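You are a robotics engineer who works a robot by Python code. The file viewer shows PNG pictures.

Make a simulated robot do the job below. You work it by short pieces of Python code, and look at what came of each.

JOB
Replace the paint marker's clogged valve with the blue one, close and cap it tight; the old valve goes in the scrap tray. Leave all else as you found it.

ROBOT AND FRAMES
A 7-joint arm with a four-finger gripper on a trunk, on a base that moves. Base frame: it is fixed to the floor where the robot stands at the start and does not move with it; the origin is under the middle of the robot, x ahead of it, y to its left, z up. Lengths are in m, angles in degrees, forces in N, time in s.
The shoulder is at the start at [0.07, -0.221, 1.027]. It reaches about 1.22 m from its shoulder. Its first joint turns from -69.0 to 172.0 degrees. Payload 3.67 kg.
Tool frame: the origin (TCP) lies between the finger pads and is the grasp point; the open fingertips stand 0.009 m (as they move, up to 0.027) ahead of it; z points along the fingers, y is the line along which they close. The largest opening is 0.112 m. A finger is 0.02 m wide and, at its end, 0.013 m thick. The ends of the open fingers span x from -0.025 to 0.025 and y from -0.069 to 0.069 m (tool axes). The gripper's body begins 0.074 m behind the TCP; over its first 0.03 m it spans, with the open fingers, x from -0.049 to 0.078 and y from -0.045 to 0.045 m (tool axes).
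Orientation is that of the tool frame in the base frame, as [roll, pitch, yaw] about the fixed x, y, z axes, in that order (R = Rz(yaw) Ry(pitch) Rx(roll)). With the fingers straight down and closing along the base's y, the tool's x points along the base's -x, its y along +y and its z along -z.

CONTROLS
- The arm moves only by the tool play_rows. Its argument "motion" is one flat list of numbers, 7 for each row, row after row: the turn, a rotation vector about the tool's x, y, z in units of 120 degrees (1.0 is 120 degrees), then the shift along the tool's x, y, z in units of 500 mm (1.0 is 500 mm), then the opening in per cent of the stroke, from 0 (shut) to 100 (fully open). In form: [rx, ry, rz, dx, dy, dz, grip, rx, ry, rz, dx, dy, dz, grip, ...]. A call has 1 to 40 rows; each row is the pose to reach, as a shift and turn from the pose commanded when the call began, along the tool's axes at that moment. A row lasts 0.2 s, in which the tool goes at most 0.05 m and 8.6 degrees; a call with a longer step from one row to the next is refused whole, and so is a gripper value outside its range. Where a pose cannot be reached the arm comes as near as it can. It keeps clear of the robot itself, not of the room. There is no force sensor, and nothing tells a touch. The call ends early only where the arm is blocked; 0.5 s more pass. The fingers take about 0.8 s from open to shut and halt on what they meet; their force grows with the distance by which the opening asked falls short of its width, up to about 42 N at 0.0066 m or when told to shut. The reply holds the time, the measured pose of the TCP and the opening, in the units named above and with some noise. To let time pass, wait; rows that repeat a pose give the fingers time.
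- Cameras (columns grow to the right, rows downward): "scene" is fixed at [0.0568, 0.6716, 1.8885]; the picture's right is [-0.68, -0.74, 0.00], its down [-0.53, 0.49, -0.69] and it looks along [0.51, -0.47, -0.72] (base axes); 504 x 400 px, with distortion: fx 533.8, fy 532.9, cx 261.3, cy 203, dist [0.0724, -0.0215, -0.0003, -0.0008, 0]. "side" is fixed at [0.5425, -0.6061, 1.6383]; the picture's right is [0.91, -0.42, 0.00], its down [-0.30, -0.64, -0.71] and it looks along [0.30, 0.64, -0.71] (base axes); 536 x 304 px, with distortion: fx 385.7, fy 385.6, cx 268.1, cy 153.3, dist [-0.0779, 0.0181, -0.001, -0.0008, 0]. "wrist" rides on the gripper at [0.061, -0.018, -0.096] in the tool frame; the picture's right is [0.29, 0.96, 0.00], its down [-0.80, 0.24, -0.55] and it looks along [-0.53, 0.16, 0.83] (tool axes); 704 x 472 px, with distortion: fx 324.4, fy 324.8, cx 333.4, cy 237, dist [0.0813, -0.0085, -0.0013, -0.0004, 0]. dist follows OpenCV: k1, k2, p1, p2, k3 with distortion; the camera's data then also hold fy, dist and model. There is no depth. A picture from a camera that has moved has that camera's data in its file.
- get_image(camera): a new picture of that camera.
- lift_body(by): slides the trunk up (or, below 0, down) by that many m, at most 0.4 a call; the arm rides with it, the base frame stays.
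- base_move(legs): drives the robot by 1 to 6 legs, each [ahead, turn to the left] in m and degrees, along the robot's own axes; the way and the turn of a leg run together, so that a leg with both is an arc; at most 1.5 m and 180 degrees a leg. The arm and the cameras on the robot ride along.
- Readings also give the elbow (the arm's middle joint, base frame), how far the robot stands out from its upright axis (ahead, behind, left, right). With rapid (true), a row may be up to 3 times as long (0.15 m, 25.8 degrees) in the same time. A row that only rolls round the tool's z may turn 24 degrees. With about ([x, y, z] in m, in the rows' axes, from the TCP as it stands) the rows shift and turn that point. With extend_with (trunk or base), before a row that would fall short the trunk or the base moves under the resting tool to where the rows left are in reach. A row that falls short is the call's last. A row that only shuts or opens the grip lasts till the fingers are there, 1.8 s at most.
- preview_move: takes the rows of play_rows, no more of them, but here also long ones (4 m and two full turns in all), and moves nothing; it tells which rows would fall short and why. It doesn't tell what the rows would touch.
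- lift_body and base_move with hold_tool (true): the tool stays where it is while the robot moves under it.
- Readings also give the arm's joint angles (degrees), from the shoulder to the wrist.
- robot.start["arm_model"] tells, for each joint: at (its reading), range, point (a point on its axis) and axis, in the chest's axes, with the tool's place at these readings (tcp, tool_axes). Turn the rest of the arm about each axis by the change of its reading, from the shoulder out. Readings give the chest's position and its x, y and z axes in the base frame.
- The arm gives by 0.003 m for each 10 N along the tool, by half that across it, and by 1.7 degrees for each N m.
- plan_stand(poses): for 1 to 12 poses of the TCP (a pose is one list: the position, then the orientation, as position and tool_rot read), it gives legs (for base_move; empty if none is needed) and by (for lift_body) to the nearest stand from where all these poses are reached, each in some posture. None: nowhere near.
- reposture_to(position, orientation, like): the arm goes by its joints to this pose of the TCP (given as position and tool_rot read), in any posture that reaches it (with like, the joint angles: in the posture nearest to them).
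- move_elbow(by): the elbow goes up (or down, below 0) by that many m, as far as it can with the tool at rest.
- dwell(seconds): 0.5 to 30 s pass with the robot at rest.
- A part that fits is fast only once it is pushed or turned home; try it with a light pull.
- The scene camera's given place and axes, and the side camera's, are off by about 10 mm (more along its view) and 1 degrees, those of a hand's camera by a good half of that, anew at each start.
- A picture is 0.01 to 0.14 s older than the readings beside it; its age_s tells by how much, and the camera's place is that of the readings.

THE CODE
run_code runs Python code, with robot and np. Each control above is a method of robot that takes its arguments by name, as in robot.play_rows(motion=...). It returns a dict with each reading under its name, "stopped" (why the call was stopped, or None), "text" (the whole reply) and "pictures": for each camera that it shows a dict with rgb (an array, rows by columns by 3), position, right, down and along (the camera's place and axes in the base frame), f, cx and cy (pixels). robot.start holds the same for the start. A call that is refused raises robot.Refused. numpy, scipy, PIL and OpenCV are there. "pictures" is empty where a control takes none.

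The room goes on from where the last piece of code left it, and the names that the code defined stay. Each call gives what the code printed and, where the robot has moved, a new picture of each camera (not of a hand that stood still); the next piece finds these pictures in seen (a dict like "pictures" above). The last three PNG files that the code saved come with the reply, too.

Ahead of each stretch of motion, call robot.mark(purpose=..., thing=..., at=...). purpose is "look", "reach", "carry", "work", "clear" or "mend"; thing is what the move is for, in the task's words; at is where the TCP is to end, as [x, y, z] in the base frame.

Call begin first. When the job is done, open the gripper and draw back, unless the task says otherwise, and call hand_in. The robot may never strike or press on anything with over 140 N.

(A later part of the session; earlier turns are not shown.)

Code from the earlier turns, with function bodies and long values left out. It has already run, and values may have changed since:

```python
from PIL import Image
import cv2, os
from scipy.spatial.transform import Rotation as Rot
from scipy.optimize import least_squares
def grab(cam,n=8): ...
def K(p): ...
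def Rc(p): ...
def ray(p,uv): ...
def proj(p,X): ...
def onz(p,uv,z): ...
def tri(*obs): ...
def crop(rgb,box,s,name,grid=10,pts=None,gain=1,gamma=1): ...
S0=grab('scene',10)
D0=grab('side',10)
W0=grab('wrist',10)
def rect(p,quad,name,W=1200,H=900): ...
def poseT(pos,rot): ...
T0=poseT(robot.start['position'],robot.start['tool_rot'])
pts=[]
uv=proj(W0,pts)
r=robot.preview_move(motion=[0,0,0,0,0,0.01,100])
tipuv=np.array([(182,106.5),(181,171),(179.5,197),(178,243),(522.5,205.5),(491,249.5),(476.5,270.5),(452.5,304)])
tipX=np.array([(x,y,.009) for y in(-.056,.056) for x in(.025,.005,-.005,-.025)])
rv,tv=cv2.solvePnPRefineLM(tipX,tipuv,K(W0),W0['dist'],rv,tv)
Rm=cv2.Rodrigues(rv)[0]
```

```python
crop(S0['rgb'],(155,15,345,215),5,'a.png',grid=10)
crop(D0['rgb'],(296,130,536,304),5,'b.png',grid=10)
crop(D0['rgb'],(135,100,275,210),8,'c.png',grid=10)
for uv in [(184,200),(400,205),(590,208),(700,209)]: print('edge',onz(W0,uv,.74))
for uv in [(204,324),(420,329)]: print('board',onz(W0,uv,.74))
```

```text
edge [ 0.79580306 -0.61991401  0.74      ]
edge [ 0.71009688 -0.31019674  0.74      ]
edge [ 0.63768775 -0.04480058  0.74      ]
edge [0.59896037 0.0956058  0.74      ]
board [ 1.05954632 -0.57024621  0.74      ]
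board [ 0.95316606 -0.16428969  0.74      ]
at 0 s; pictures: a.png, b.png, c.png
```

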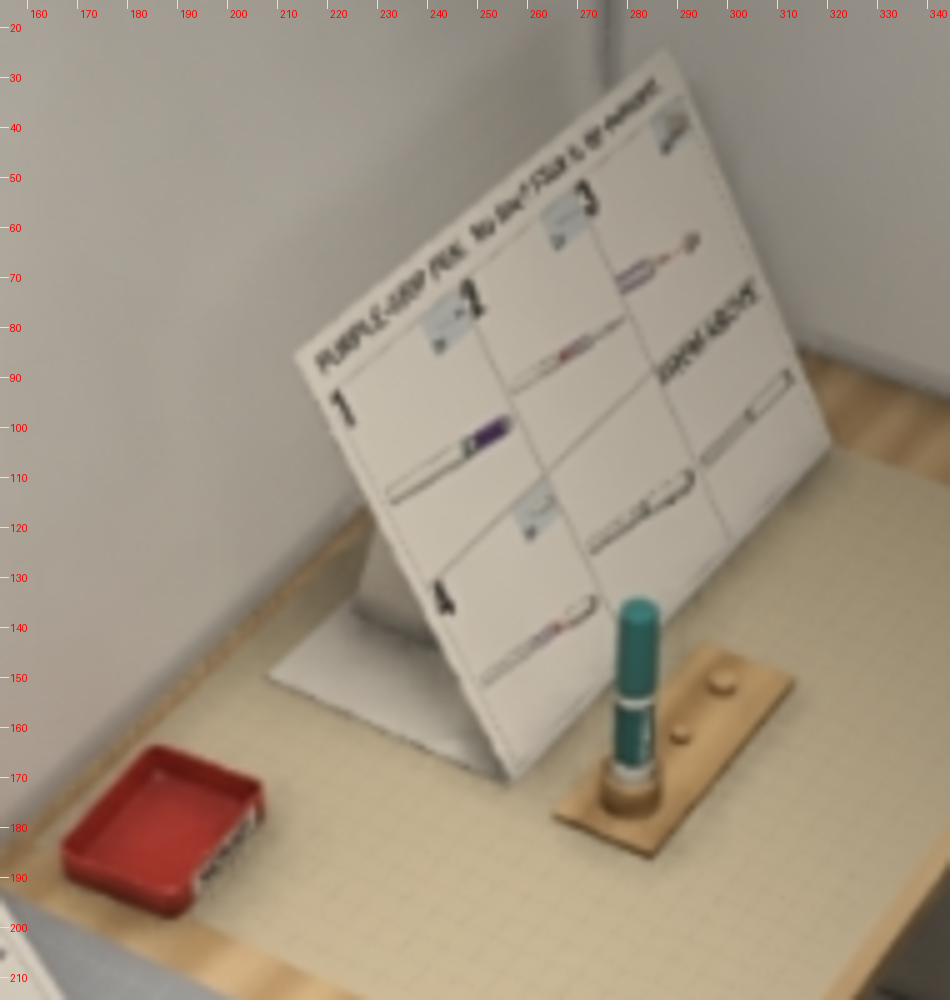

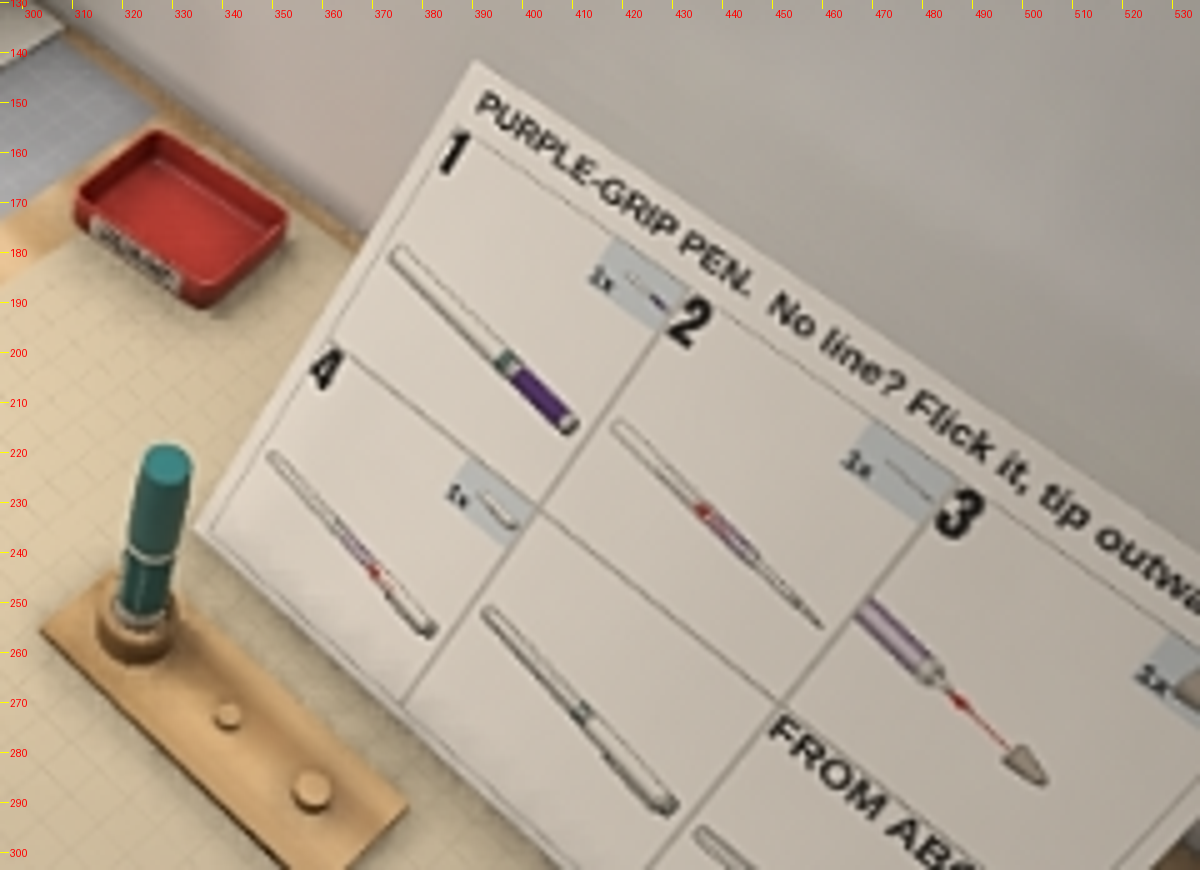

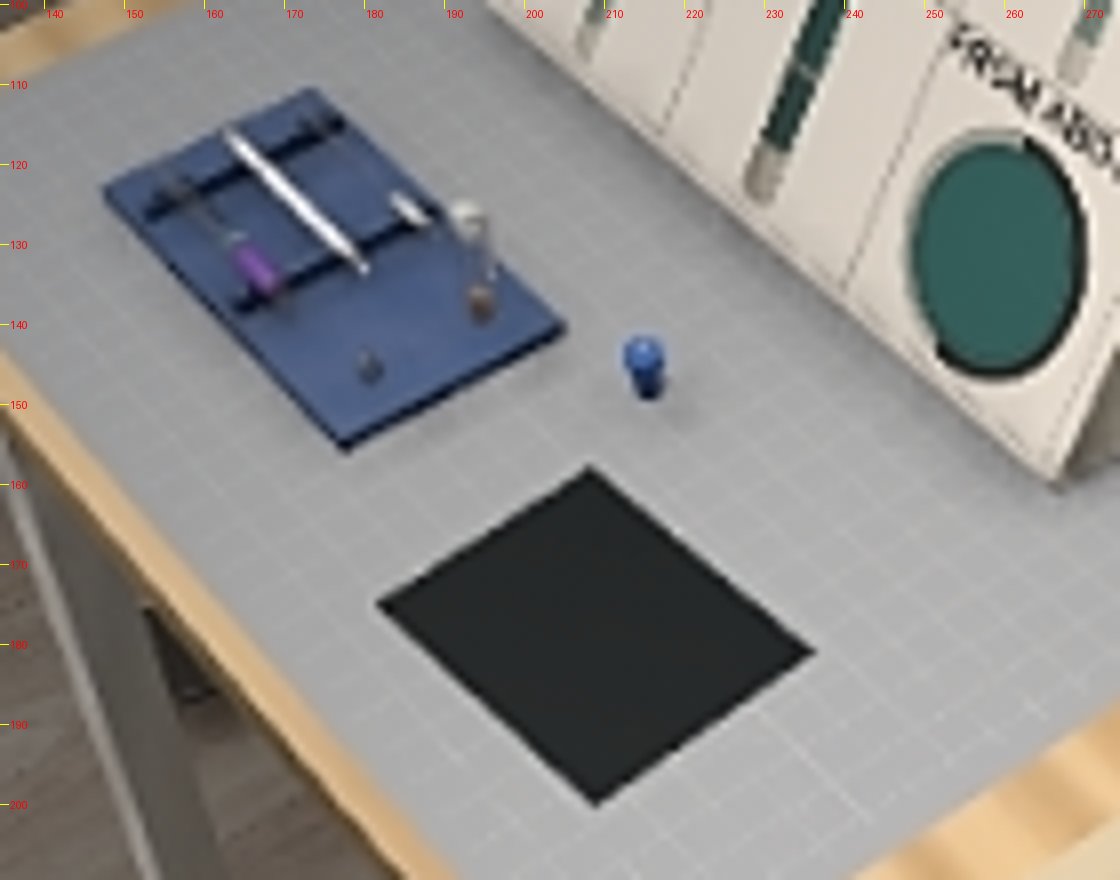

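```python
def adj(p,d):
    q=dict(p);R=Rot.from_rotvec(d[3:6]).as_matrix()@Rc(p)
    q['position']=np.array(p['position'])+d[:3];q['right'],q['down'],q['along']=R.T;return q
obs={'top':{'S':(282.3,136.9),'D':(329,222.5),'W':(445.3,383.3)},
'peg1':{'S':(290.5,160.7),'D':(341.3,272.5),'W':(384,305.2)},
'peg2':{'S':(299,150.3),'D':(358,287.2),'W':(353.4,305.8)},
'stFL':{'S':(284.7,185.3),'D':(303.3,255.4),'W':(442.8,289.3)},
'stFR':{'S':(313.7,150),'W':(333,287.4)},
'stBR':{'S':(295,142.5),'D':(377.3,290.5),'W':(332,315.5)},
'b2BL':{'S':(256.3,170.5),'D':(334.3,235)},'b2TL':{'S':(213,85.3),'D':(390.5,141.5)},'b2BR':{'S':(321,103),'W':(204,324)},
'm1':{'S':(192.3,293.2),'D':(208.2,157.6)},'m2':{'S':(219.8,255),'D':(236.5,180.8)},'m3':{'S':(254,269.7),'D':(208.9,200.3),'W':(660.5,252)},'m4':{'S':(228.3,309.5),'D':(181.3,174.8)},
'b1TR':{'S':(123,147),'D':(305,74)},'b1BR':{'S':(182,237),'D':(267,160.5)},'b1BL':{'S':(69.5,357),'D':(195.5,100)},
'bt':{'S':(198,328),'D':(177.6,155)},'valve':{'S':(172.2,286.8),'D':(214.9,143.7)},'pencap':{'S':(160.5,305),'D':(193,126.5)},
'tray':{'S':(187,178),'D':(331.8,171)}}
cams={'S':S0,'D':D0,'W':W0};names=list(obs)
X0=np.array([tri(*[(cams[c],uv) for c,uv in obs[n].items()])[0] for n in names])
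def res(v):
    cs={c:adj(cams[c],v[6*i:6*i+6]) for i,c in enumerate('SDW')};X=v[18:].reshape(-1,3);r=[]
    for n,x in zip(names,X):
        for c,uv in obs[n].items(): r+=list((proj(cs[c],x)[0]-uv)/(.5 if n!='tray' else 3))
    r+=list(v[0:3]/.01)+list(v[3:6]/.012)+list(v[6:9]/.01)+list(v[9:12]/.012)
    r+=list((v[12:15]-np.array([.001,-.002,-.006]))/.002)+list(v[15:18]/.008)
    Z=dict(zip(names,X[:,2]))
    r+=[(Z['m1']-Z[k])/.0005 for k in('m2','m3','m4')]+[(Z['stFL']-Z[k])/.0005 for k in('stFR','stBR')]+[(Z['b2BL']-Z[k])/.001 for k in('b2BR','b1BR','b1BL')]
    for x,uv in(((-.025,.069,.009),(414.5,104.8)),((.025,.069,.009),(431.8,113.5))): r+=list((proj(cs['S'],(T0@[*x,1])[:3])[0]-uv)/1.2)
    return np.array(r)
sol=least_squares(res,np.r_[np.zeros(18),X0.ravel()],x_scale=.01)
np.set_printoptions(precision=4,suppress=True,linewidth=150)
print(sol.cost,sol.x[:18].reshape(3,6))
PT=dict(zip(names,sol.x[18:].reshape(-1,3)))
for n in names: print(n,PT[n])
dS,dD=sol.x[:6],sol.x[6:12]
```

```text
10.72635749447539 [[-0.0014 -0.0021  0.0077  0.003   0.0102 -0.0106]
 [-0.0007  0.0008  0.0029 -0.0043 -0.0002  0.0035]
 [ 0.0024 -0.0009 -0.0069  0.0049 -0.0039  0.0004]]
top [ 0.8849 -0.1989  0.8982]
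peg1 [ 0.9035 -0.2621  0.7516]
peg2 [ 0.9181 -0.315   0.7545]
stFL [ 0.8422 -0.1757  0.7456]
stFR [ 0.894  -0.3602  0.7456]
stBR [ 0.9611 -0.3411  0.7457]
b2BL [ 0.9495 -0.1565  0.7438]
b2TL [ 1.0915 -0.1195  1.0067]
b2BR [ 1.0521 -0.5668  0.7438]
m1 [0.7309 0.2696 0.7402]
m2 [0.7778 0.139  0.7401]
m3 [0.6772 0.1039 0.7401]
m4 [0.6311 0.2338 0.7402]
b1TR [1.0389 0.2178 1.0068]
b1BR [0.8968 0.1761 0.7434]
b1BL [0.7844 0.5813 0.7437]
bt [0.6422 0.3213 0.7421]
valve [0.7676 0.3018 0.7618]
pencap [0.7182 0.3663 0.8041]
tray [1.0528 0.0339 0.7654]
at 0 s; pictures: none, as the robot has not moved
```

```python
Sa,Da=adj(S0,dS),adj(D0,dD)
for uv in[(155,186),(200,139),(225,117)]: print('back edge',onz(Sa,uv,.74), onz(Sa,uv,.74)@[.9636,.267,0])
for uv in[(186,163.3),(207,172),(190,194.5),(167,185.5)]: print('tray rim',onz(Sa,uv,.765))
for uv in[(326.5,155.5),(353.5,172),(336.5,187),(310,169)]: print('tray rim',onz(Da,uv,.765))
poses=[[.885,-.199,.89,180,0,195],[.885,-.199,.98,180,0,195],[.918,-.315,.80,180,0,195],[.9035,-.262,.785,180,0,195],[1.04,.03,.80,180,0,195],[.768,.302,.77,180,0,195],[.768,.302,.93,180,0,195]]
print(robot.plan_stand(poses=poses))
def arc(a,t):
    t=np.radians(t);return np.array([a*np.sin(t)/t,a*(1-np.cos(t))/t,0]),t
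for a,t in[(.2,15),(.22,15),(.22,20),(.25,20)]:
    o,th=arc(a,t);R=Rot.from_euler('z',-th)
    pp=[list(R.apply(np.array(p[:3])-o))+[180,0,p[5]-t] for p in poses]
    print(a,t,robot.plan_stand(poses=pp)['text'])
```

```text
back edge [1.1137 0.1122 0.74  ] 1.103168614360212
back edge [ 1.1941 -0.127   0.74  ] 1.1167311018831165
back edge [ 1.2275 -0.2651  0.74  ] 1.1120685010758629
tray rim [ 1.1077 -0.0045  0.765 ]
tray rim [ 1.0329 -0.0274  0.765 ]
tray rim [0.9923 0.07   0.765 ]
tray rim [1.0684 0.097  0.765 ]
tray rim [1.0721 0.0985 0.765 ]
tray rim [1.1114 0.0024 0.765 ]
tray rim [ 1.032  -0.0268  0.765 ]
tray rim [0.9957 0.0693 0.765 ]
{'stopped': None, 'text': 'legs: [[0.0, 18.4], [0.2372, 0.0], [0.0, -18.4]]\nby: 0.0', 'legs': [[0.0, 18.4], [0.2372, 0.0], [0.0, -18.4]], 'by': 0.0, 'pictures': {}}
0.2 15 legs: []
by: 0.0
0.22 15 legs: []
by: 0.0
0.22 20 legs: []
by: 0.0
0.25 20 legs: []
by: 0.0
at 0 s; pictures: scene, wrist, side
```

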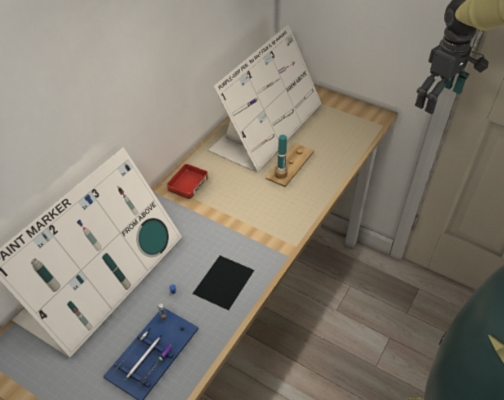

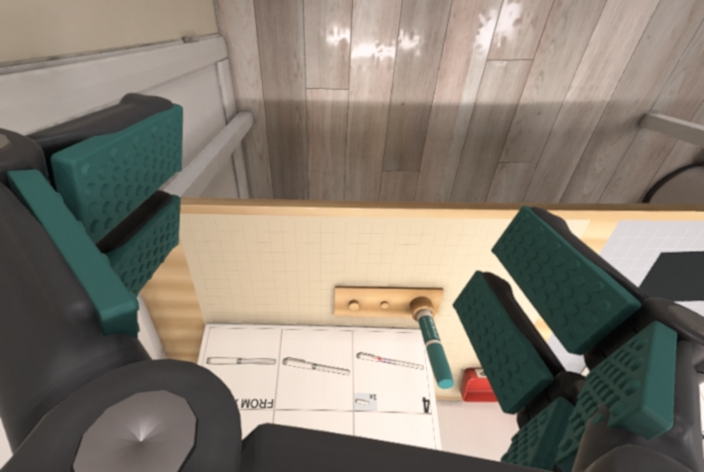

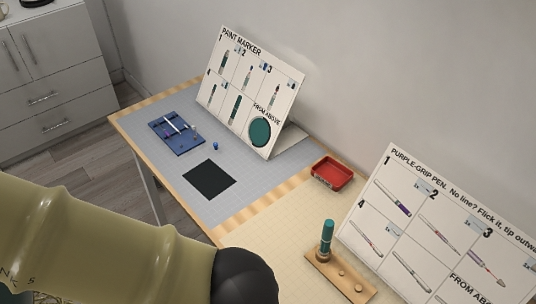

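```python
LOG=[]
def show(r):
    print({k:r[k] for k in ('t','stopped','position','tool_rot','opening','joint angles') if k in r})
robot.mark(purpose="reach",thing="paint marker's cap",at=[.89,-.235,1.078])
r=robot.base_move(legs=[[.21,17]]);print(r['text']);LOG.append(r)
W1=grab('wrist',6)
print({k:W1[k] for k in('position','right','down','along')})
T1=poseT(r['position'],r['tool_rot'])
print(T1[:3,:3].T@(W1['position']-T1[:3,3]),T1[:3,:3].T@Rc(W1))
```

```text
t: 1.7
position: [0.8894, -0.2393, 1.0792]
tool_rot: [-179.9, 0.0, -163.4]
opening: 0.1118
joint angles: [169.7, 3.6, -24.8, 112.1, 1.2, -56.9, -25.7]
elbow: [0.4733, -0.173, 1.5306]
trunk travel left (down, up): [-0.475, 0.365]
robot x, y, heading: [0.212, 0.0323, 16.8]
stands out: [0.641, 0.28, 0.3, 0.531]
chest position: [0.2081, 0.0289, 1.0275]
chest axes: [[0.9582, 0.286, 0.0012], [-0.286, 0.9582, 0.0003], [-0.0011, -0.0007, 1.0]]
{'position': array([ 0.8375, -0.2749,  1.1746]), 'right': array([-0.5492,  0.8357, -0.0017]), 'down': array([0.6954, 0.4581, 0.5537]), 'along': array([ 0.4635,  0.3029, -0.8327])}
[ 0.0599 -0.0195 -0.0954] [[ 0.2875 -0.7973 -0.5307]
 [ 0.9578  0.2394  0.1593]
 [ 0.     -0.5541  0.8324]]
at 2 s; pictures: scene, wrist, side
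```

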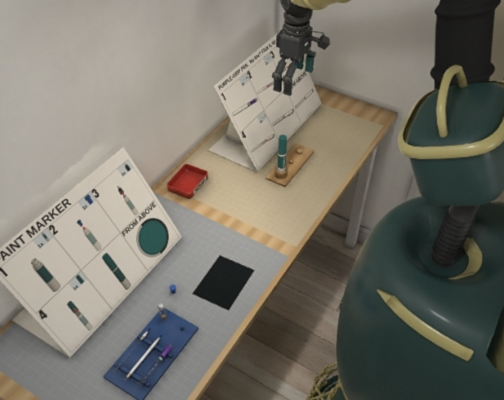

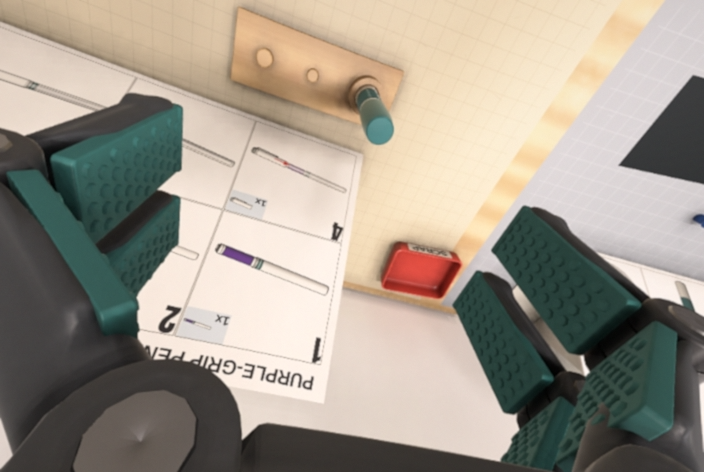

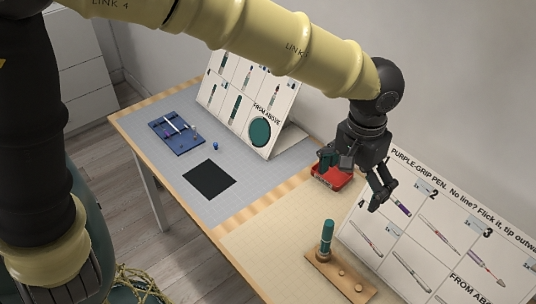

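```python
crop(W1['rgb'],(222,0,412,160),6,'a.png',grid=10,pts=proj(W1,[PT[k] for k in('top','peg1','peg2','stFL','stFR','stBR','b2BL')]))
crop(W1['rgb'],(180,130,480,410),4,'b.png',grid=20)
```

```text
at 2 s; pictures: a.png, b.png
```

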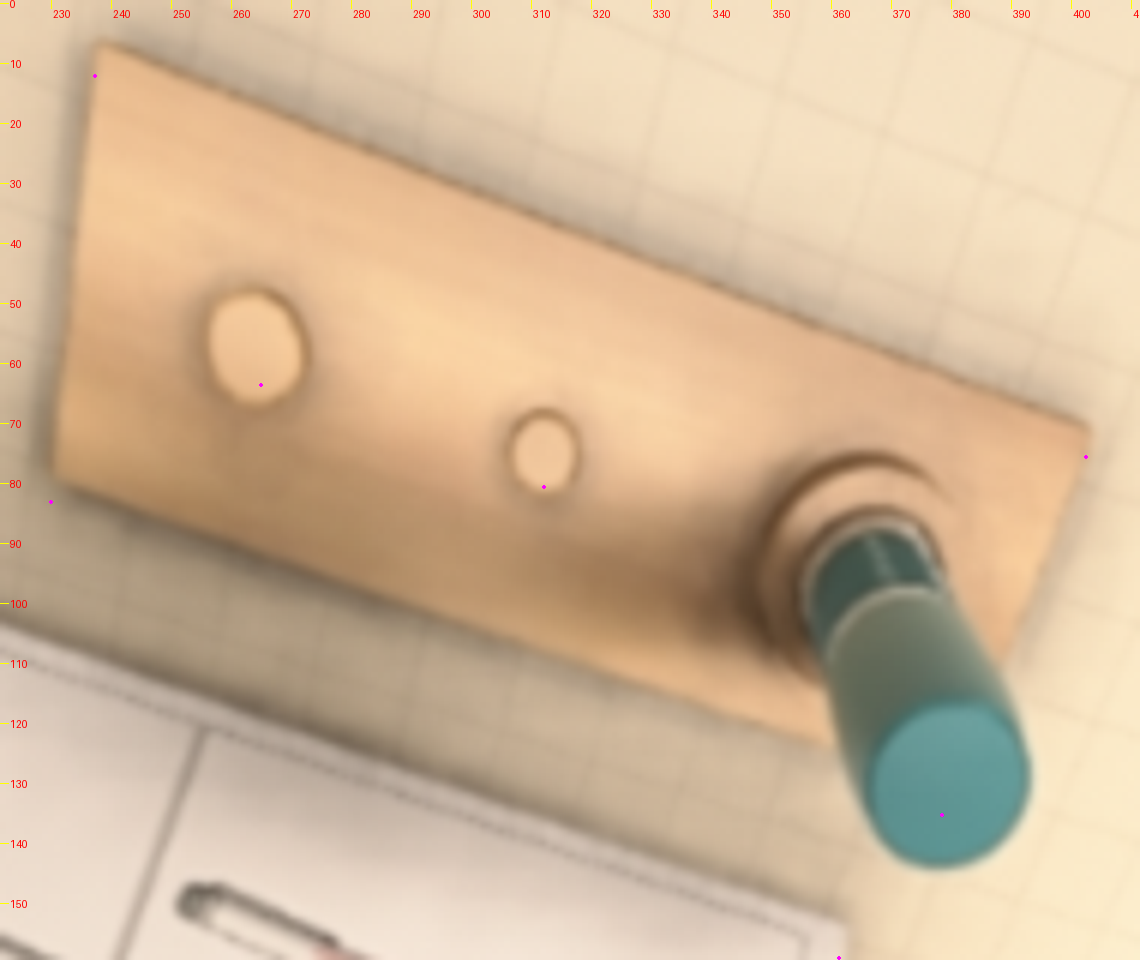

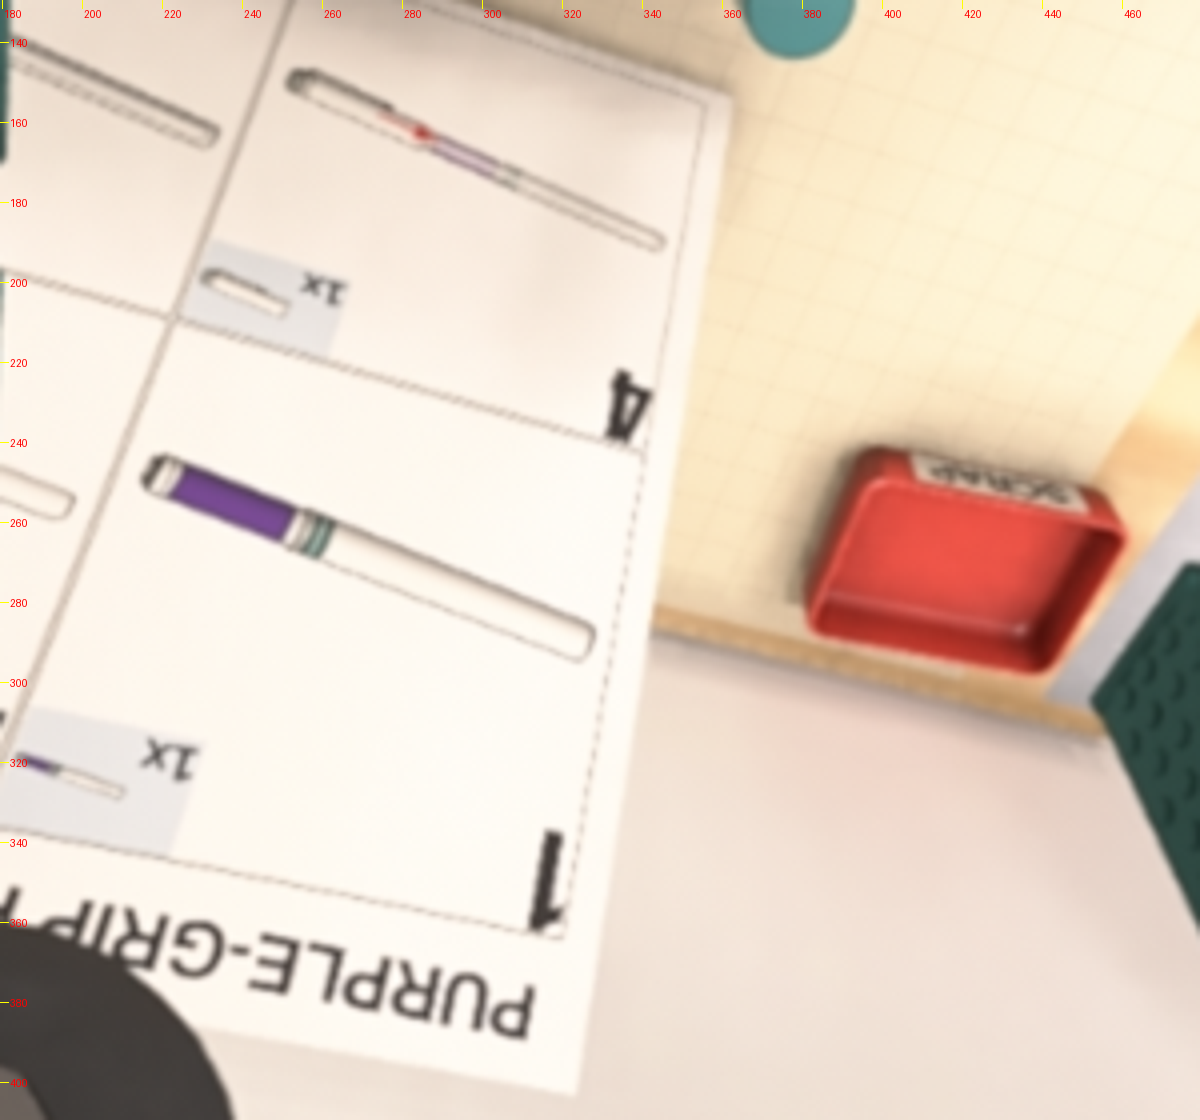

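```python
al=np.array([-0.5303,0.1595,0.8326]);al/=np.linalg.norm(al)
rt=np.array([al[1],-al[0],0]);rt/=np.linalg.norm(rt)
Mn=np.eye(4);Mn[:3,:3]=np.array([rt,np.cross(al,rt),al]).T;Mn[:3,3]=-al*.1151
print(Mn)
def camT(p):
    T=np.eye(4);T[:3,:3]=Rc(p);T[:3,3]=p['position'];return T
def toolT(p): return camT(p)@np.linalg.inv(Mn)
def setT(p,T):
    q=dict(p);q['position']=T[:3,3].copy();q['right'],q['down'],q['along']=T[:3,:3].T;return q
def mount(d):
    M=Mn.copy();M[:3,3]+=d[:3];M[:3,:3]=Rot.from_rotvec(d[3:6]).as_matrix()@Mn[:3,:3];return M
def pert(T,d):
    T=T.copy();T[:3,3]+=d[:3];T[:3,:3]=Rot.from_rotvec(d[3:6]).as_matrix()@T[:3,:3];return T
def pe(T): return np.round(T[:3,3],4),np.round(Rot.from_matrix(T[:3,:3]).as_euler('xyz',degrees=True),2)
for n in obs:
    if 'W' in obs[n]: obs[n]['W0']=obs[n].pop('W')
for n,uv in {'top':(377.5,130.3),'peg1':(310,74.8),'peg2':(262,57),'stFL':(401.5,70.7),'stFR':(235.7,6.3),'stBR':(228.3,78.7),'b2BL':(361.5,153),'b2TL':(323.5,403),'m2':(619.3,164.7),'m3':(694,75)}.items(): obs[n]['W1']=uv
obs['bx']={'S':(263.6,108.6),'D':(403.3,230.8),'W0':(351,410.3),'W1':(222.3,208.6)}
obs['bar']={'D':(370.3,244),'W0':(379,358),'W1':(284.8,162.4)}
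WF={'W0':W0,'W1':W1}
FING=[(tipuv,.1118)]
def BA(sp=.0004,sr=.0008,verbose=True):
    global PT,dS,dD,dM,WD,FP
    names=list(obs);wf=list(WF);nw=len(wf);nf=len(FING)
    cams={'S':S0,'D':D0,**WF};TT={k:toolT(WF[k]) for k in wf}
    X0=np.array([PT[n] if n in PT else tri(*[(cams[c],uv) for c,uv in obs[n].items()])[0] for n in names])
    o1=18+6*nw;o2=o1+2+2*nf
    def res(v):
        M=mount(v[12:18]);cs={'S':adj(S0,v[:6]),'D':adj(D0,v[6:12])}
        for i,k in enumerate(wf): cs[k]=setT(WF[k],pert(TT[k],v[18+6*i:24+6*i])@M)
        X=v[o2:].reshape(-1,3);r=[];Xn=dict(zip(names,X))
        for c in cs:
            ns=[n for n in names if c in obs[n]]
            if ns: r+=list(((proj(cs[c],[Xn[n] for n in ns])-np.array([obs[n][c] for n in ns]))/np.array([[SIG.get(n,.5)] for n in ns])).ravel())
        r+=list(v[0:3]/.01)+list(v[3:6]/.012)+list(v[6:9]/.01)+list(v[9:12]/.012)+list(v[12:15]/.005)+list(v[15:18]/.008)
        for i in range(nw): r+=list(v[18+6*i:21+6*i]/sp)+list(v[21+6*i:24+6*i]/sr)
        Z={n:Xn[n][2] for n in names}
        r+=[(Z['m1']-Z[k])/.0005 for k in('m2','m3','m4')]+[(Z['stFL']-Z[k])/.0003 for k in('stFR','stBR')]+[(Z['b2BL']-Z[k])/.001 for k in('b2BR','b1BR','b1BL')]
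        xo,xi=v[o1:o1+2];r+=[(xo-.025)/.0006,(xi-.005)/.0006];cm=setT(W0,M)
        for j,(uv,op) in enumerate(FING):
            y0,z0=v[o1+2+2*j:o1+4+2*j]
            e=(proj(cm,[(x,y,z0) for y in(-y0,y0) for x in(xo,xi,-xi,-xo)])-uv)/.7
            r+=list(np.nan_to_num(e).ravel())+[(y0-op/2)/.001]+[(z0-.009)/.0007 if op>.11 else (z0-.025)/.005]
        return np.array(r)
    v0=np.r_[np.zeros(o1),.025,.005,np.ravel([[op/2,.009 if op>.11 else .025] for _,op in FING]),X0.ravel()]
    sol=least_squares(res,v0,x_scale=.01,loss='soft_l1',f_scale=2)
    v=sol.x;dS,dD,dM=v[:6],v[6:12],v[12:18];WD=dict(zip(wf,v[18:o1].reshape(-1,6)));FP=v[o1:o2]
    PT.update(dict(zip(names,v[o2:].reshape(-1,3))))
    sd=np.sqrt(np.diag(np.linalg.pinv(sol.jac.T@sol.jac)))
    if verbose:
        print('cost',sol.cost,len(sol.fun)-len(v));print('dM',dM,sd[12:18]);print('fing',FP)
        for k in wf: print(k,WD[k])
        for n,s in zip(names,sd[o2:].reshape(-1,3)): print(n,PT[n],s)
SIG={'tray':3,'b2BL':1,'b2BR':1,'m3':1}
BA()
def WC(p,T=None): return setT(p,(toolT(p) if T is None else T)@mount(dM))
print(pe(toolT(W0)),pe(toolT(W1)))
```

```text
[[ 0.288  -0.7974 -0.5303  0.061 ]
 [ 0.9576  0.2398  0.1595 -0.0184]
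 [ 0.     -0.5538  0.8326 -0.0958]
 [ 0.      0.      0.      1.    ]]
cost 27.853300316552286 84
dM [-0.0031 -0.0024  0.0038  0.0009  0.0043  0.0061] [0.0009 0.0005 0.0015 0.003  0.0031 0.0017]
fing [0.0248 0.005  0.0565 0.009 ]
W0 [-0.      0.     -0.0001 -0.      0.0002  0.0002]
W1 [ 0.     -0.      0.0001 -0.0001 -0.0002 -0.0001]
top [ 0.8847 -0.205   0.8967] [0.0011 0.0009 0.0022]
peg1 [ 0.9012 -0.2696  0.751 ] [0.0014 0.0012 0.0025]
peg2 [ 0.9152 -0.3225  0.7545] [0.0014 0.0013 0.0024]
stFL [ 0.8413 -0.1825  0.7442] [0.0014 0.0012 0.0022]
stFR [ 0.8919 -0.3659  0.7442] [0.0014 0.0014 0.0022]
stBR [ 0.9588 -0.3475  0.7442] [0.0015 0.0014 0.0022]
b2BL [ 0.9457 -0.1643  0.7411] [0.002  0.0017 0.0031]
b2TL [ 1.0903 -0.1261  1.0034] [0.0021 0.0015 0.0022]
b2BR [ 1.0504 -0.5746  0.7411] [0.0042 0.0027 0.0032]
m1 [0.7311 0.2632 0.7392] [0.0022 0.0025 0.0026]
m2 [0.7779 0.1332 0.7392] [0.0016 0.0019 0.0026]
m3 [0.6773 0.0987 0.7392] [0.0017 0.002  0.0026]
m4 [0.6315 0.2279 0.7392] [0.0022 0.0025 0.0027]
b1TR [1.0401 0.2104 1.0033] [0.0024 0.0026 0.0029]
b1BR [0.8969 0.1691 0.7408] [0.0023 0.0023 0.0031]
b1BL [0.7862 0.5744 0.7411] [0.0029 0.0035 0.0032]
bt [0.643  0.3153 0.7407] [0.0024 0.0027 0.0033]
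valve [0.7683 0.2952 0.7598] [0.0023 0.0026 0.0032]
pencap [0.7194 0.36   0.8022] [0.0024 0.0028 0.0032]
tray [1.0519 0.0264 0.7627] [0.0097 0.0075 0.012 ]
bx [ 1.0467 -0.2858  0.8625] [0.0017 0.0012 0.0027]
bar [ 0.9933 -0.2488  0.7902] [0.0016 0.0012 0.0028]
(array([ 0.5775, -0.4548,  1.0803]), array([-179.95,    0.05, -179.97])) (array([ 0.8908, -0.24  ,  1.0788]), array([-179.9 ,    0.02, -163.43]))
at 2 s; pictures: none, as the robot has not moved
```

```python
from scipy.spatial.transform import Slerp
CMD=toolT(W1); GRIP=100.
YAW0=196.6; YAWC=YAW0
def down(pos,yaw): return poseT(pos,[180,0,yaw])
def rows_from(Ts,gs):
    out=[];Ti=np.linalg.inv(CMD)
    for T,g in zip(Ts,gs):
        D=Ti@T
        out+=list(np.degrees(Rot.from_matrix(D[:3,:3]).as_rotvec())/120)+list(D[:3,3]/.5)+[float(g)]
    return [float(x) for x in out]
def play(Ts,gs,**kw):
    global CMD,GRIP
    r=robot.play_rows(motion=rows_from(Ts,gs),**kw);LOG.append(r);show(r)
    if r['stopped']: print(r['text'])
    CMD=Ts[-1].copy();GRIP=gs[-1];return r
def ease(n):
    t=np.arange(1,n+1)/n;return t*t*(3-2*t)
def seg(T1,n,g=None,T0=None,g0=None,lin=False):
    T0=CMD if T0 is None else T0;g0=GRIP if g0 is None else g0;g=g0 if g is None else g
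    s=np.arange(1,n+1)/n if lin else ease(n)
    sl=Slerp([0,1],Rot.from_matrix([T0[:3,:3],T1[:3,:3]]));Ts=[]
    for a in s:
        T=np.eye(4);T[:3,:3]=sl(min(a,1)).as_matrix();T[:3,3]=T0[:3,3]*(1-a)+T1[:3,3]*a;Ts.append(T)
    return Ts,[g0+(g-g0)*a for a in s]
def look(n=6):
    p=grab('wrist',n);T=toolT(p);print('cam-derived',pe(T),'minus cmd (mm)',(T[:3,3]-CMD[:3,3])*1000,'rot',np.degrees(Rot.from_matrix(T[:3,:3]@CMD[:3,:3].T).as_rotvec()));return p
tgt=[.8847,-.205,.94]
robot.mark(purpose="reach",thing="paint marker's cap",at=[.8847,-.205,.892])
r=play(*seg(down(tgt,YAW0),7,g=40))
W2=look()
crop(W2['rgb'],(220,90,480,320),4.5,'a.png',pts=proj(WC(W2),[PT[k] for k in('top','peg1','peg2','stFL','stFR','stBR','b2BL')]))
```

```text
{'t': 3.5, 'stopped': None, 'position': [0.8846, -0.2027, 0.9375], 'tool_rot': [179.9, -0.3, -163.3], 'opening': 0.045, 'joint angles': [160.9, 5.4, -20.8, 120.2, 3.0, -40.3, -23.7]}
cam-derived (array([ 0.8852, -0.2032,  0.9389]), array([ 179.79,   -0.08, -163.38])) minus cmd (mm) [ 0.5182  1.7522 -1.0504] rot [0.1796 0.1324 0.0201]
at 4 s; pictures: scene, wrist, side, a.png
```

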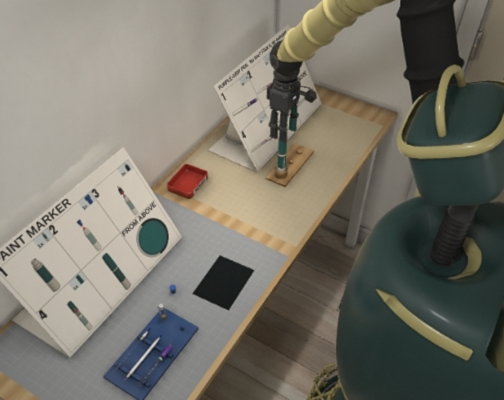

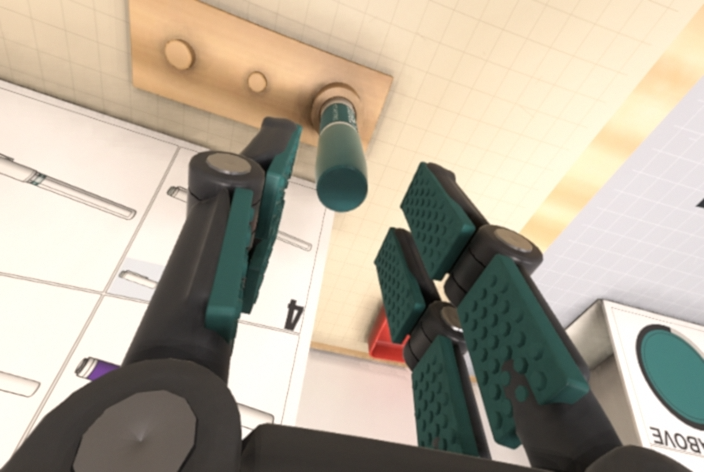

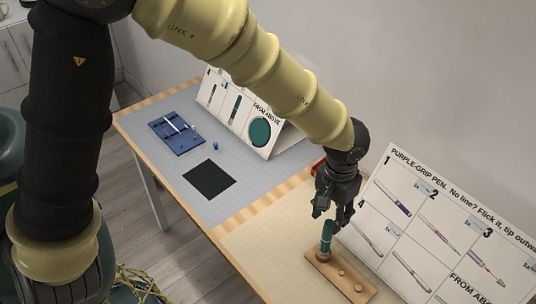

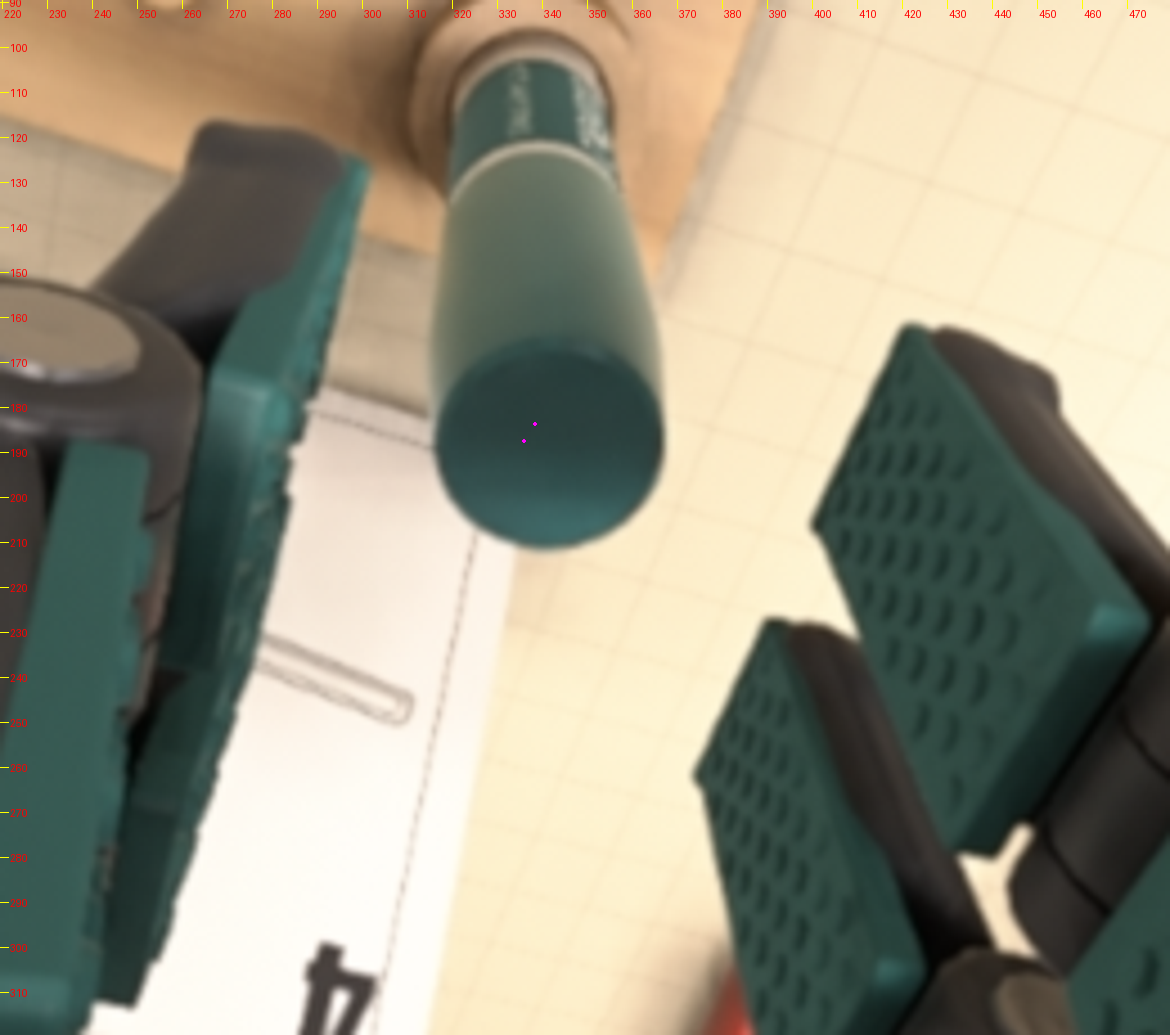

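```python
print(seen['wrist']['position'],W2['position'],seen['wrist']['along'],W2['along'])
p=grab('wrist',1);print(p['position'],p['along'])
crop(W2['rgb'],(115,0,405,150),4.2,'a.png',pts=proj(WC(W2),[PT[k] for k in('top','peg1','peg2','stFL','stFR','stBR','b2BL')]))
crop(W2['rgb'],(0,60,240,400),3.5,'b.png',grid=20,pts=proj(WC(W2),[PT[k] for k in('bx','bar')]))
crop(W2['rgb'],(560,170,704,440),4,'c.png',grid=20,pts=proj(WC(W2),[PT[k] for k in('m2','b1BR')]))
```

```text
[ 0.8322 -0.2386  1.0348] [ 0.8322 -0.2386  1.0348] [ 0.4606  0.3071 -0.8327] [ 0.4606  0.3071 -0.8327]
[ 0.8322 -0.2386  1.0348] [ 0.4606  0.3071 -0.8327]
at 4 s; pictures: a.png, b.png, c.png
```

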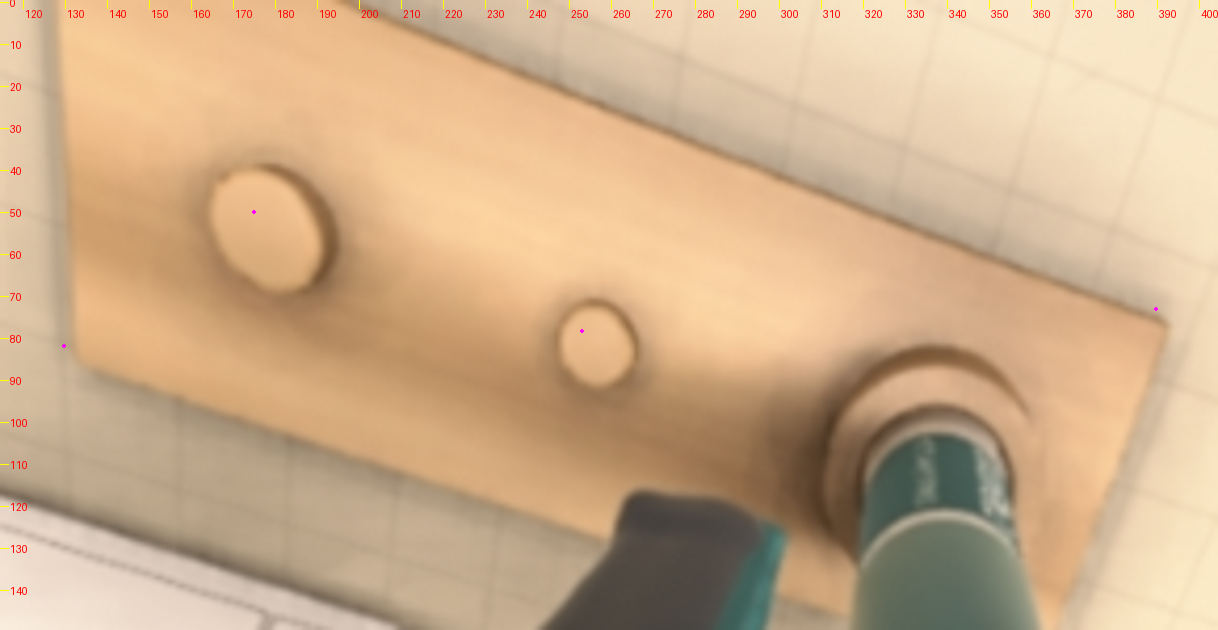

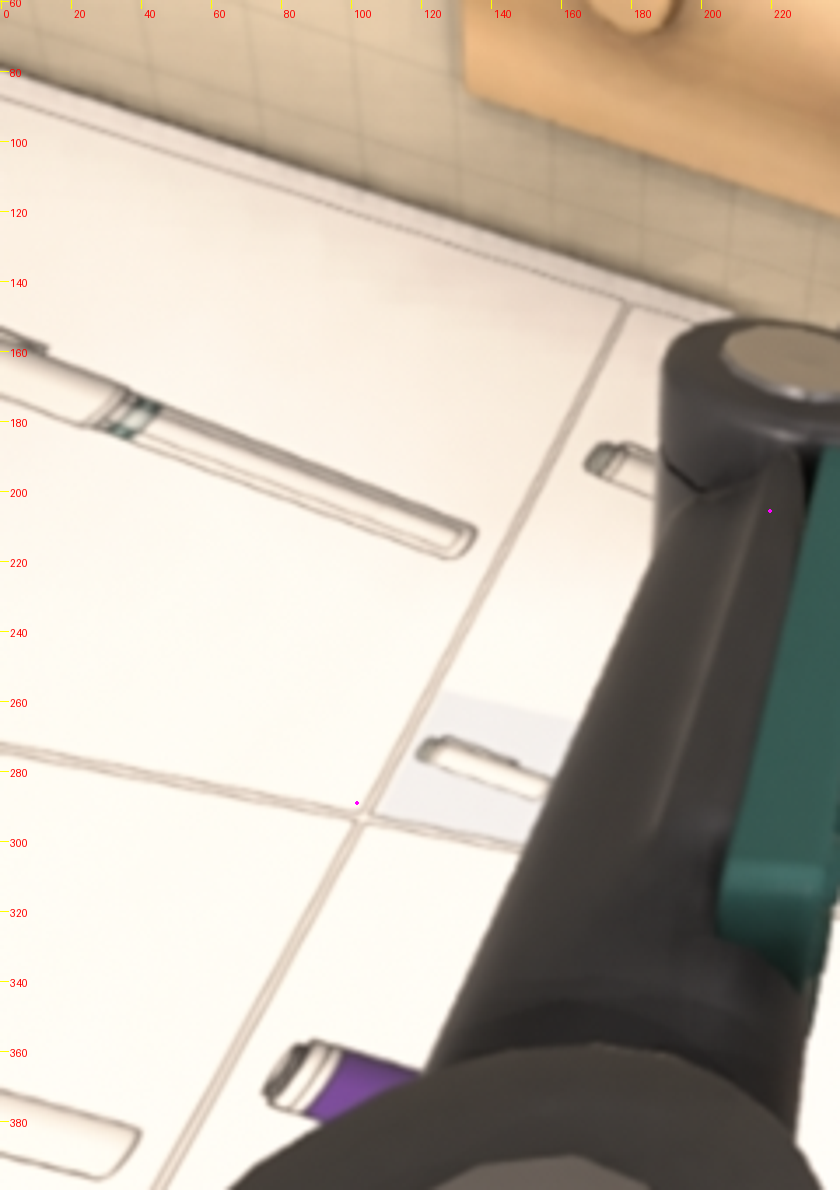

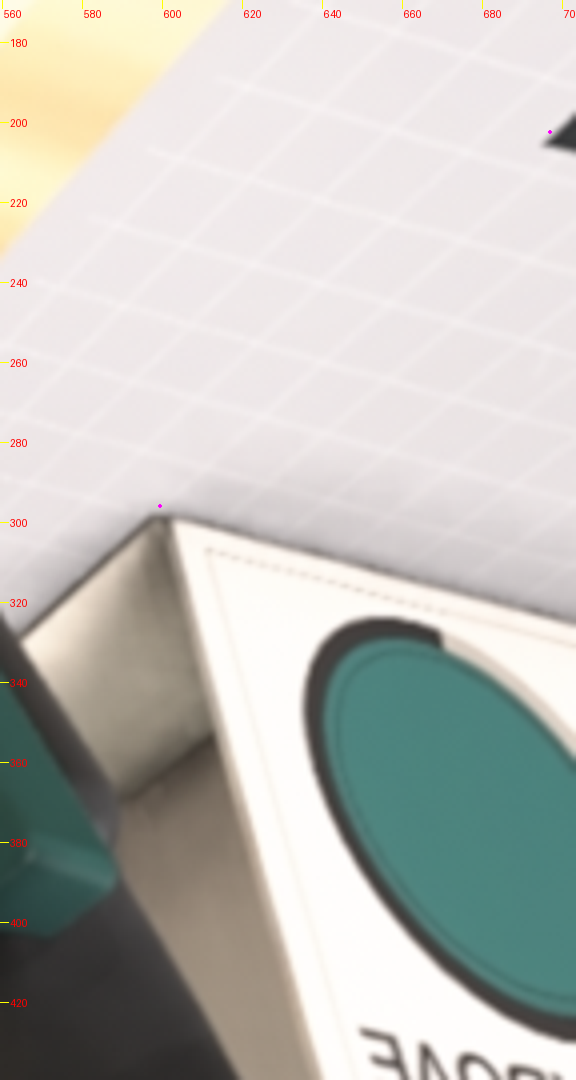

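```python
from scipy.ndimage import map_coordinates, gaussian_filter
def circ(c,r,th,n=None):
    th=np.asarray(th);P_=np.c_[r*np.cos(th),r*np.sin(th),0*th]
    if n is not None: P_=Rot.align_vectors([n],[[0,0,1]])[0].apply(P_)
    return np.array(c)+P_
def edge(img,p0,nrm,L=3,sign=0):
    s=np.arange(-L,L+.01,.25);q=p0[None]+s[:,None]*nrm[None]
    t=np.array([-nrm[1],nrm[0]])
    v=np.mean([np.stack([map_coordinates(img[...,k],[q[:,1]+o*t[1],q[:,0]+o*t[0]],order=1,mode='nearest') for k in range(3)],1) for o in(-.7,0,.7)],0)
    g=v[4:]-v[:-4];sm=s[2:-2]
    m=np.linalg.norm(g,axis=1) if sign==0 else np.maximum(sign*g.sum(1),0)
    i=np.argmax(m);w=np.maximum(m-.6*m[i],0)*(abs(sm-sm[i])<1.6)
    if w.sum()==0: return p0,0
    return p0+nrm*(w@sm/w.sum()),m[i]
def circ_edges(cam,c,r,ths,L=3,sign=0):
    img=cam['rgb'].astype(float);ths=np.radians(ths)
    a=proj(cam,circ(c,r,ths));b=proj(cam,circ(c,r,ths+.01));cc=proj(cam,c)[0];E=[]
    for p,q in zip(a,b):
        t=(q-p)/np.linalg.norm(q-p);n=np.array([t[1],-t[0]]);n*=np.sign(n@(p-cc))
        e,m=edge(img,p,n,L,sign)
        if m>3:E.append(e)
    return np.array(E)
def fit_circle(cam,uv,z,r,ths=np.arange(0,360,10),L=3,sign=0,fixr=False):
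    c=onz(cam,uv,z)
    for it in range(3):
        E=circ_edges(cam,c,r,ths,L if it==0 else min(L,2.25),sign);Q=np.array([onz(cam,e,z)[:2] for e in E]);r0=r
        s=least_squares(lambda v:np.r_[np.linalg.norm(Q-v[:2],axis=1)-v[2],(v[2]-r0)*(100 if fixr else 0)],[c[0],c[1],r],loss='soft_l1',f_scale=.0002)
        c=np.array([s.x[0],s.x[1],z]);r=s.x[2]
    return c,r,proj(cam,c)[0],np.std(s.fun),E
WF['W2']=W2
for n,uv in {'top':(341,187.5),'peg1':(256.7,81.6),'peg2':(178.3,54.4),'stFL':(392.7,76.2),'stBR':(132.3,86.2),'b2BL':(338,186),'m2':(695,205.5),'b1BR':(602,298.7),'bx':(103.3,293)}.items(): obs[n]['W2']=uv
del obs['b2BL']['W2']
obs['bt4']={'W0':(352,330.6),'W1':(255.8,120.6),'W2':(179,145.5),'D':(375.7,270.5)}
for k in WF:
    for n,r,sg in(('top',.0112,0),('peg1',.0058,-1),('peg2',.0087,-1)):
        c,rr,uv,sd,E=fit_circle(WC(WF[k]),obs[n][k],PT[n][2],r,sign=sg);print(k,n,c,round(rr,5),uv,obs[n][k],round(sd,5))
        obs[n][k]=tuple(uv)
FING.append((np.array([(301.5,126),(np.nan,np.nan),(np.nan,np.nan),(np.nan,np.nan),(421,161.3),(399.5,206.3),(390.3,226.7),(373.3,262)]),.045))
SIG.update({'top':.3,'peg1':.3,'peg2':.3,'b1BR':1})
BA(.001,.0025)
for k in WF:
    T=pert(toolT(WF[k]),WD[k]);print(k,pe(T),'top in tool',(np.linalg.inv(T)@[*PT['top'],1])[:3])
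```

```text
W0 top [ 0.886  -0.2039  0.8967] 0.01108 [445.3141 383.643 ] (445.3, 383.3) 0.00082
W0 peg1 [ 0.9016 -0.2677  0.751 ] 0.006 [384.4068 305.4614] (384, 305.2) 0.00039
W0 peg2 [ 0.9154 -0.3212  0.7545] 0.00816 [353.7677 306.0469] (353.4, 305.8) 0.00028
W1 top [ 0.8844 -0.2032  0.8967] 0.011 [379.7316 131.1829] (377.5, 130.3) 0.00042
W1 peg1 [ 0.9005 -0.2676  0.751 ] 0.0056 [312.1779  75.4067] (310, 74.8) 0.00014
W1 peg2 [ 0.9147 -0.3207  0.7545] 0.00813 [263.9926  57.7685] (262, 57) 0.00017
W2 top [ 0.8859 -0.2024  0.8967] 0.0116 [341.7685 188.8351] (341, 187.5) 0.00013
W2 peg1 [ 0.9022 -0.2663  0.751 ] 0.00625 [256.5325  82.2203] (256.7, 81.6) 0.0002
W2 peg2 [ 0.9168 -0.3198  0.7545] 0.00865 [178.1746  54.6664] (178.3, 54.4) 0.00016
cost 35.71862044689898 121
dM [-0.0028 -0.0028  0.0045 -0.0019 -0.0013  0.0046] [0.0008 0.0005 0.0015 0.0027 0.0033 0.0017]
fing [0.0248 0.005  0.0563 0.009  0.0229 0.0261]
W0 [-0.0001  0.0002 -0.0009 -0.0007  0.001   0.0018]
W1 [ 0.0002 -0.      0.0006  0.0008 -0.0021 -0.0003]
W2 [-0.0002 -0.0002  0.0002 -0.0012  0.0011 -0.    ]
top [ 0.8858 -0.2026  0.8974] [0.0011 0.001  0.002 ]
peg1 [ 0.9029 -0.2659  0.7512] [0.0014 0.0011 0.0023]
peg2 [ 0.9173 -0.3191  0.7547] [0.0015 0.0011 0.0023]
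stFL [ 0.8427 -0.1793  0.7437] [0.0014 0.0013 0.0023]
stFR [ 0.8944 -0.3641  0.7437] [0.0015 0.0012 0.0023]
stBR [ 0.9616 -0.3449  0.7437] [0.0017 0.0012 0.0023]
b2BL [ 0.9478 -0.1623  0.7426] [0.002  0.0017 0.0028]
b2TL [ 1.0931 -0.1239  1.0039] [0.0022 0.0016 0.0022]
b2BR [ 1.0517 -0.5721  0.7426] [0.004  0.0025 0.0029]
m1 [0.7333 0.2676 0.7385] [0.0022 0.0029 0.0025]
m2 [0.7802 0.1369 0.7384] [0.0016 0.0023 0.0025]
m3 [0.6788 0.1019 0.7384] [0.0017 0.0023 0.0025]
m4 [0.6332 0.2323 0.7385] [0.0022 0.0028 0.0025]
b1TR [1.0427 0.2142 1.0044] [0.0025 0.0027 0.0028]
b1BR [0.8979 0.1742 0.7427] [0.002  0.003  0.0028]
b1BL [0.7881 0.5798 0.7423] [0.003  0.004  0.0029]
bt [0.6447 0.32   0.7405] [0.0024 0.0031 0.0032]
valve [0.7704 0.2997 0.7599] [0.0024 0.003  0.0031]
pencap [0.7214 0.3646 0.8023] [0.0024 0.0032 0.0031]
tray [1.0544 0.0299 0.7632] [0.0097 0.0076 0.012 ]
bx [ 1.0489 -0.2837  0.8635] [0.0019 0.0011 0.0022]
bar [ 0.9951 -0.2469  0.7913] [0.0018 0.0013 0.0027]
bt4 [ 0.9844 -0.2995  0.75  ] [0.0018 0.0012 0.0026]
W0 (array([ 0.5775, -0.4546,  1.0794]), array([-179.92,   -0.  , -179.87])) top in tool [-0.3089  0.2515  0.1816]
W1 (array([ 0.891 , -0.2401,  1.0793]), array([-179.91,    0.15, -163.45])) top in tool [-0.0052  0.0377  0.1819]
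W2 (array([ 0.8851, -0.2035,  0.9391]), array([ 179.84,   -0.16, -163.38])) top in tool [-0.001   0.0005  0.0418]
at 4 s; pictures: none, as the robot has not moved
```

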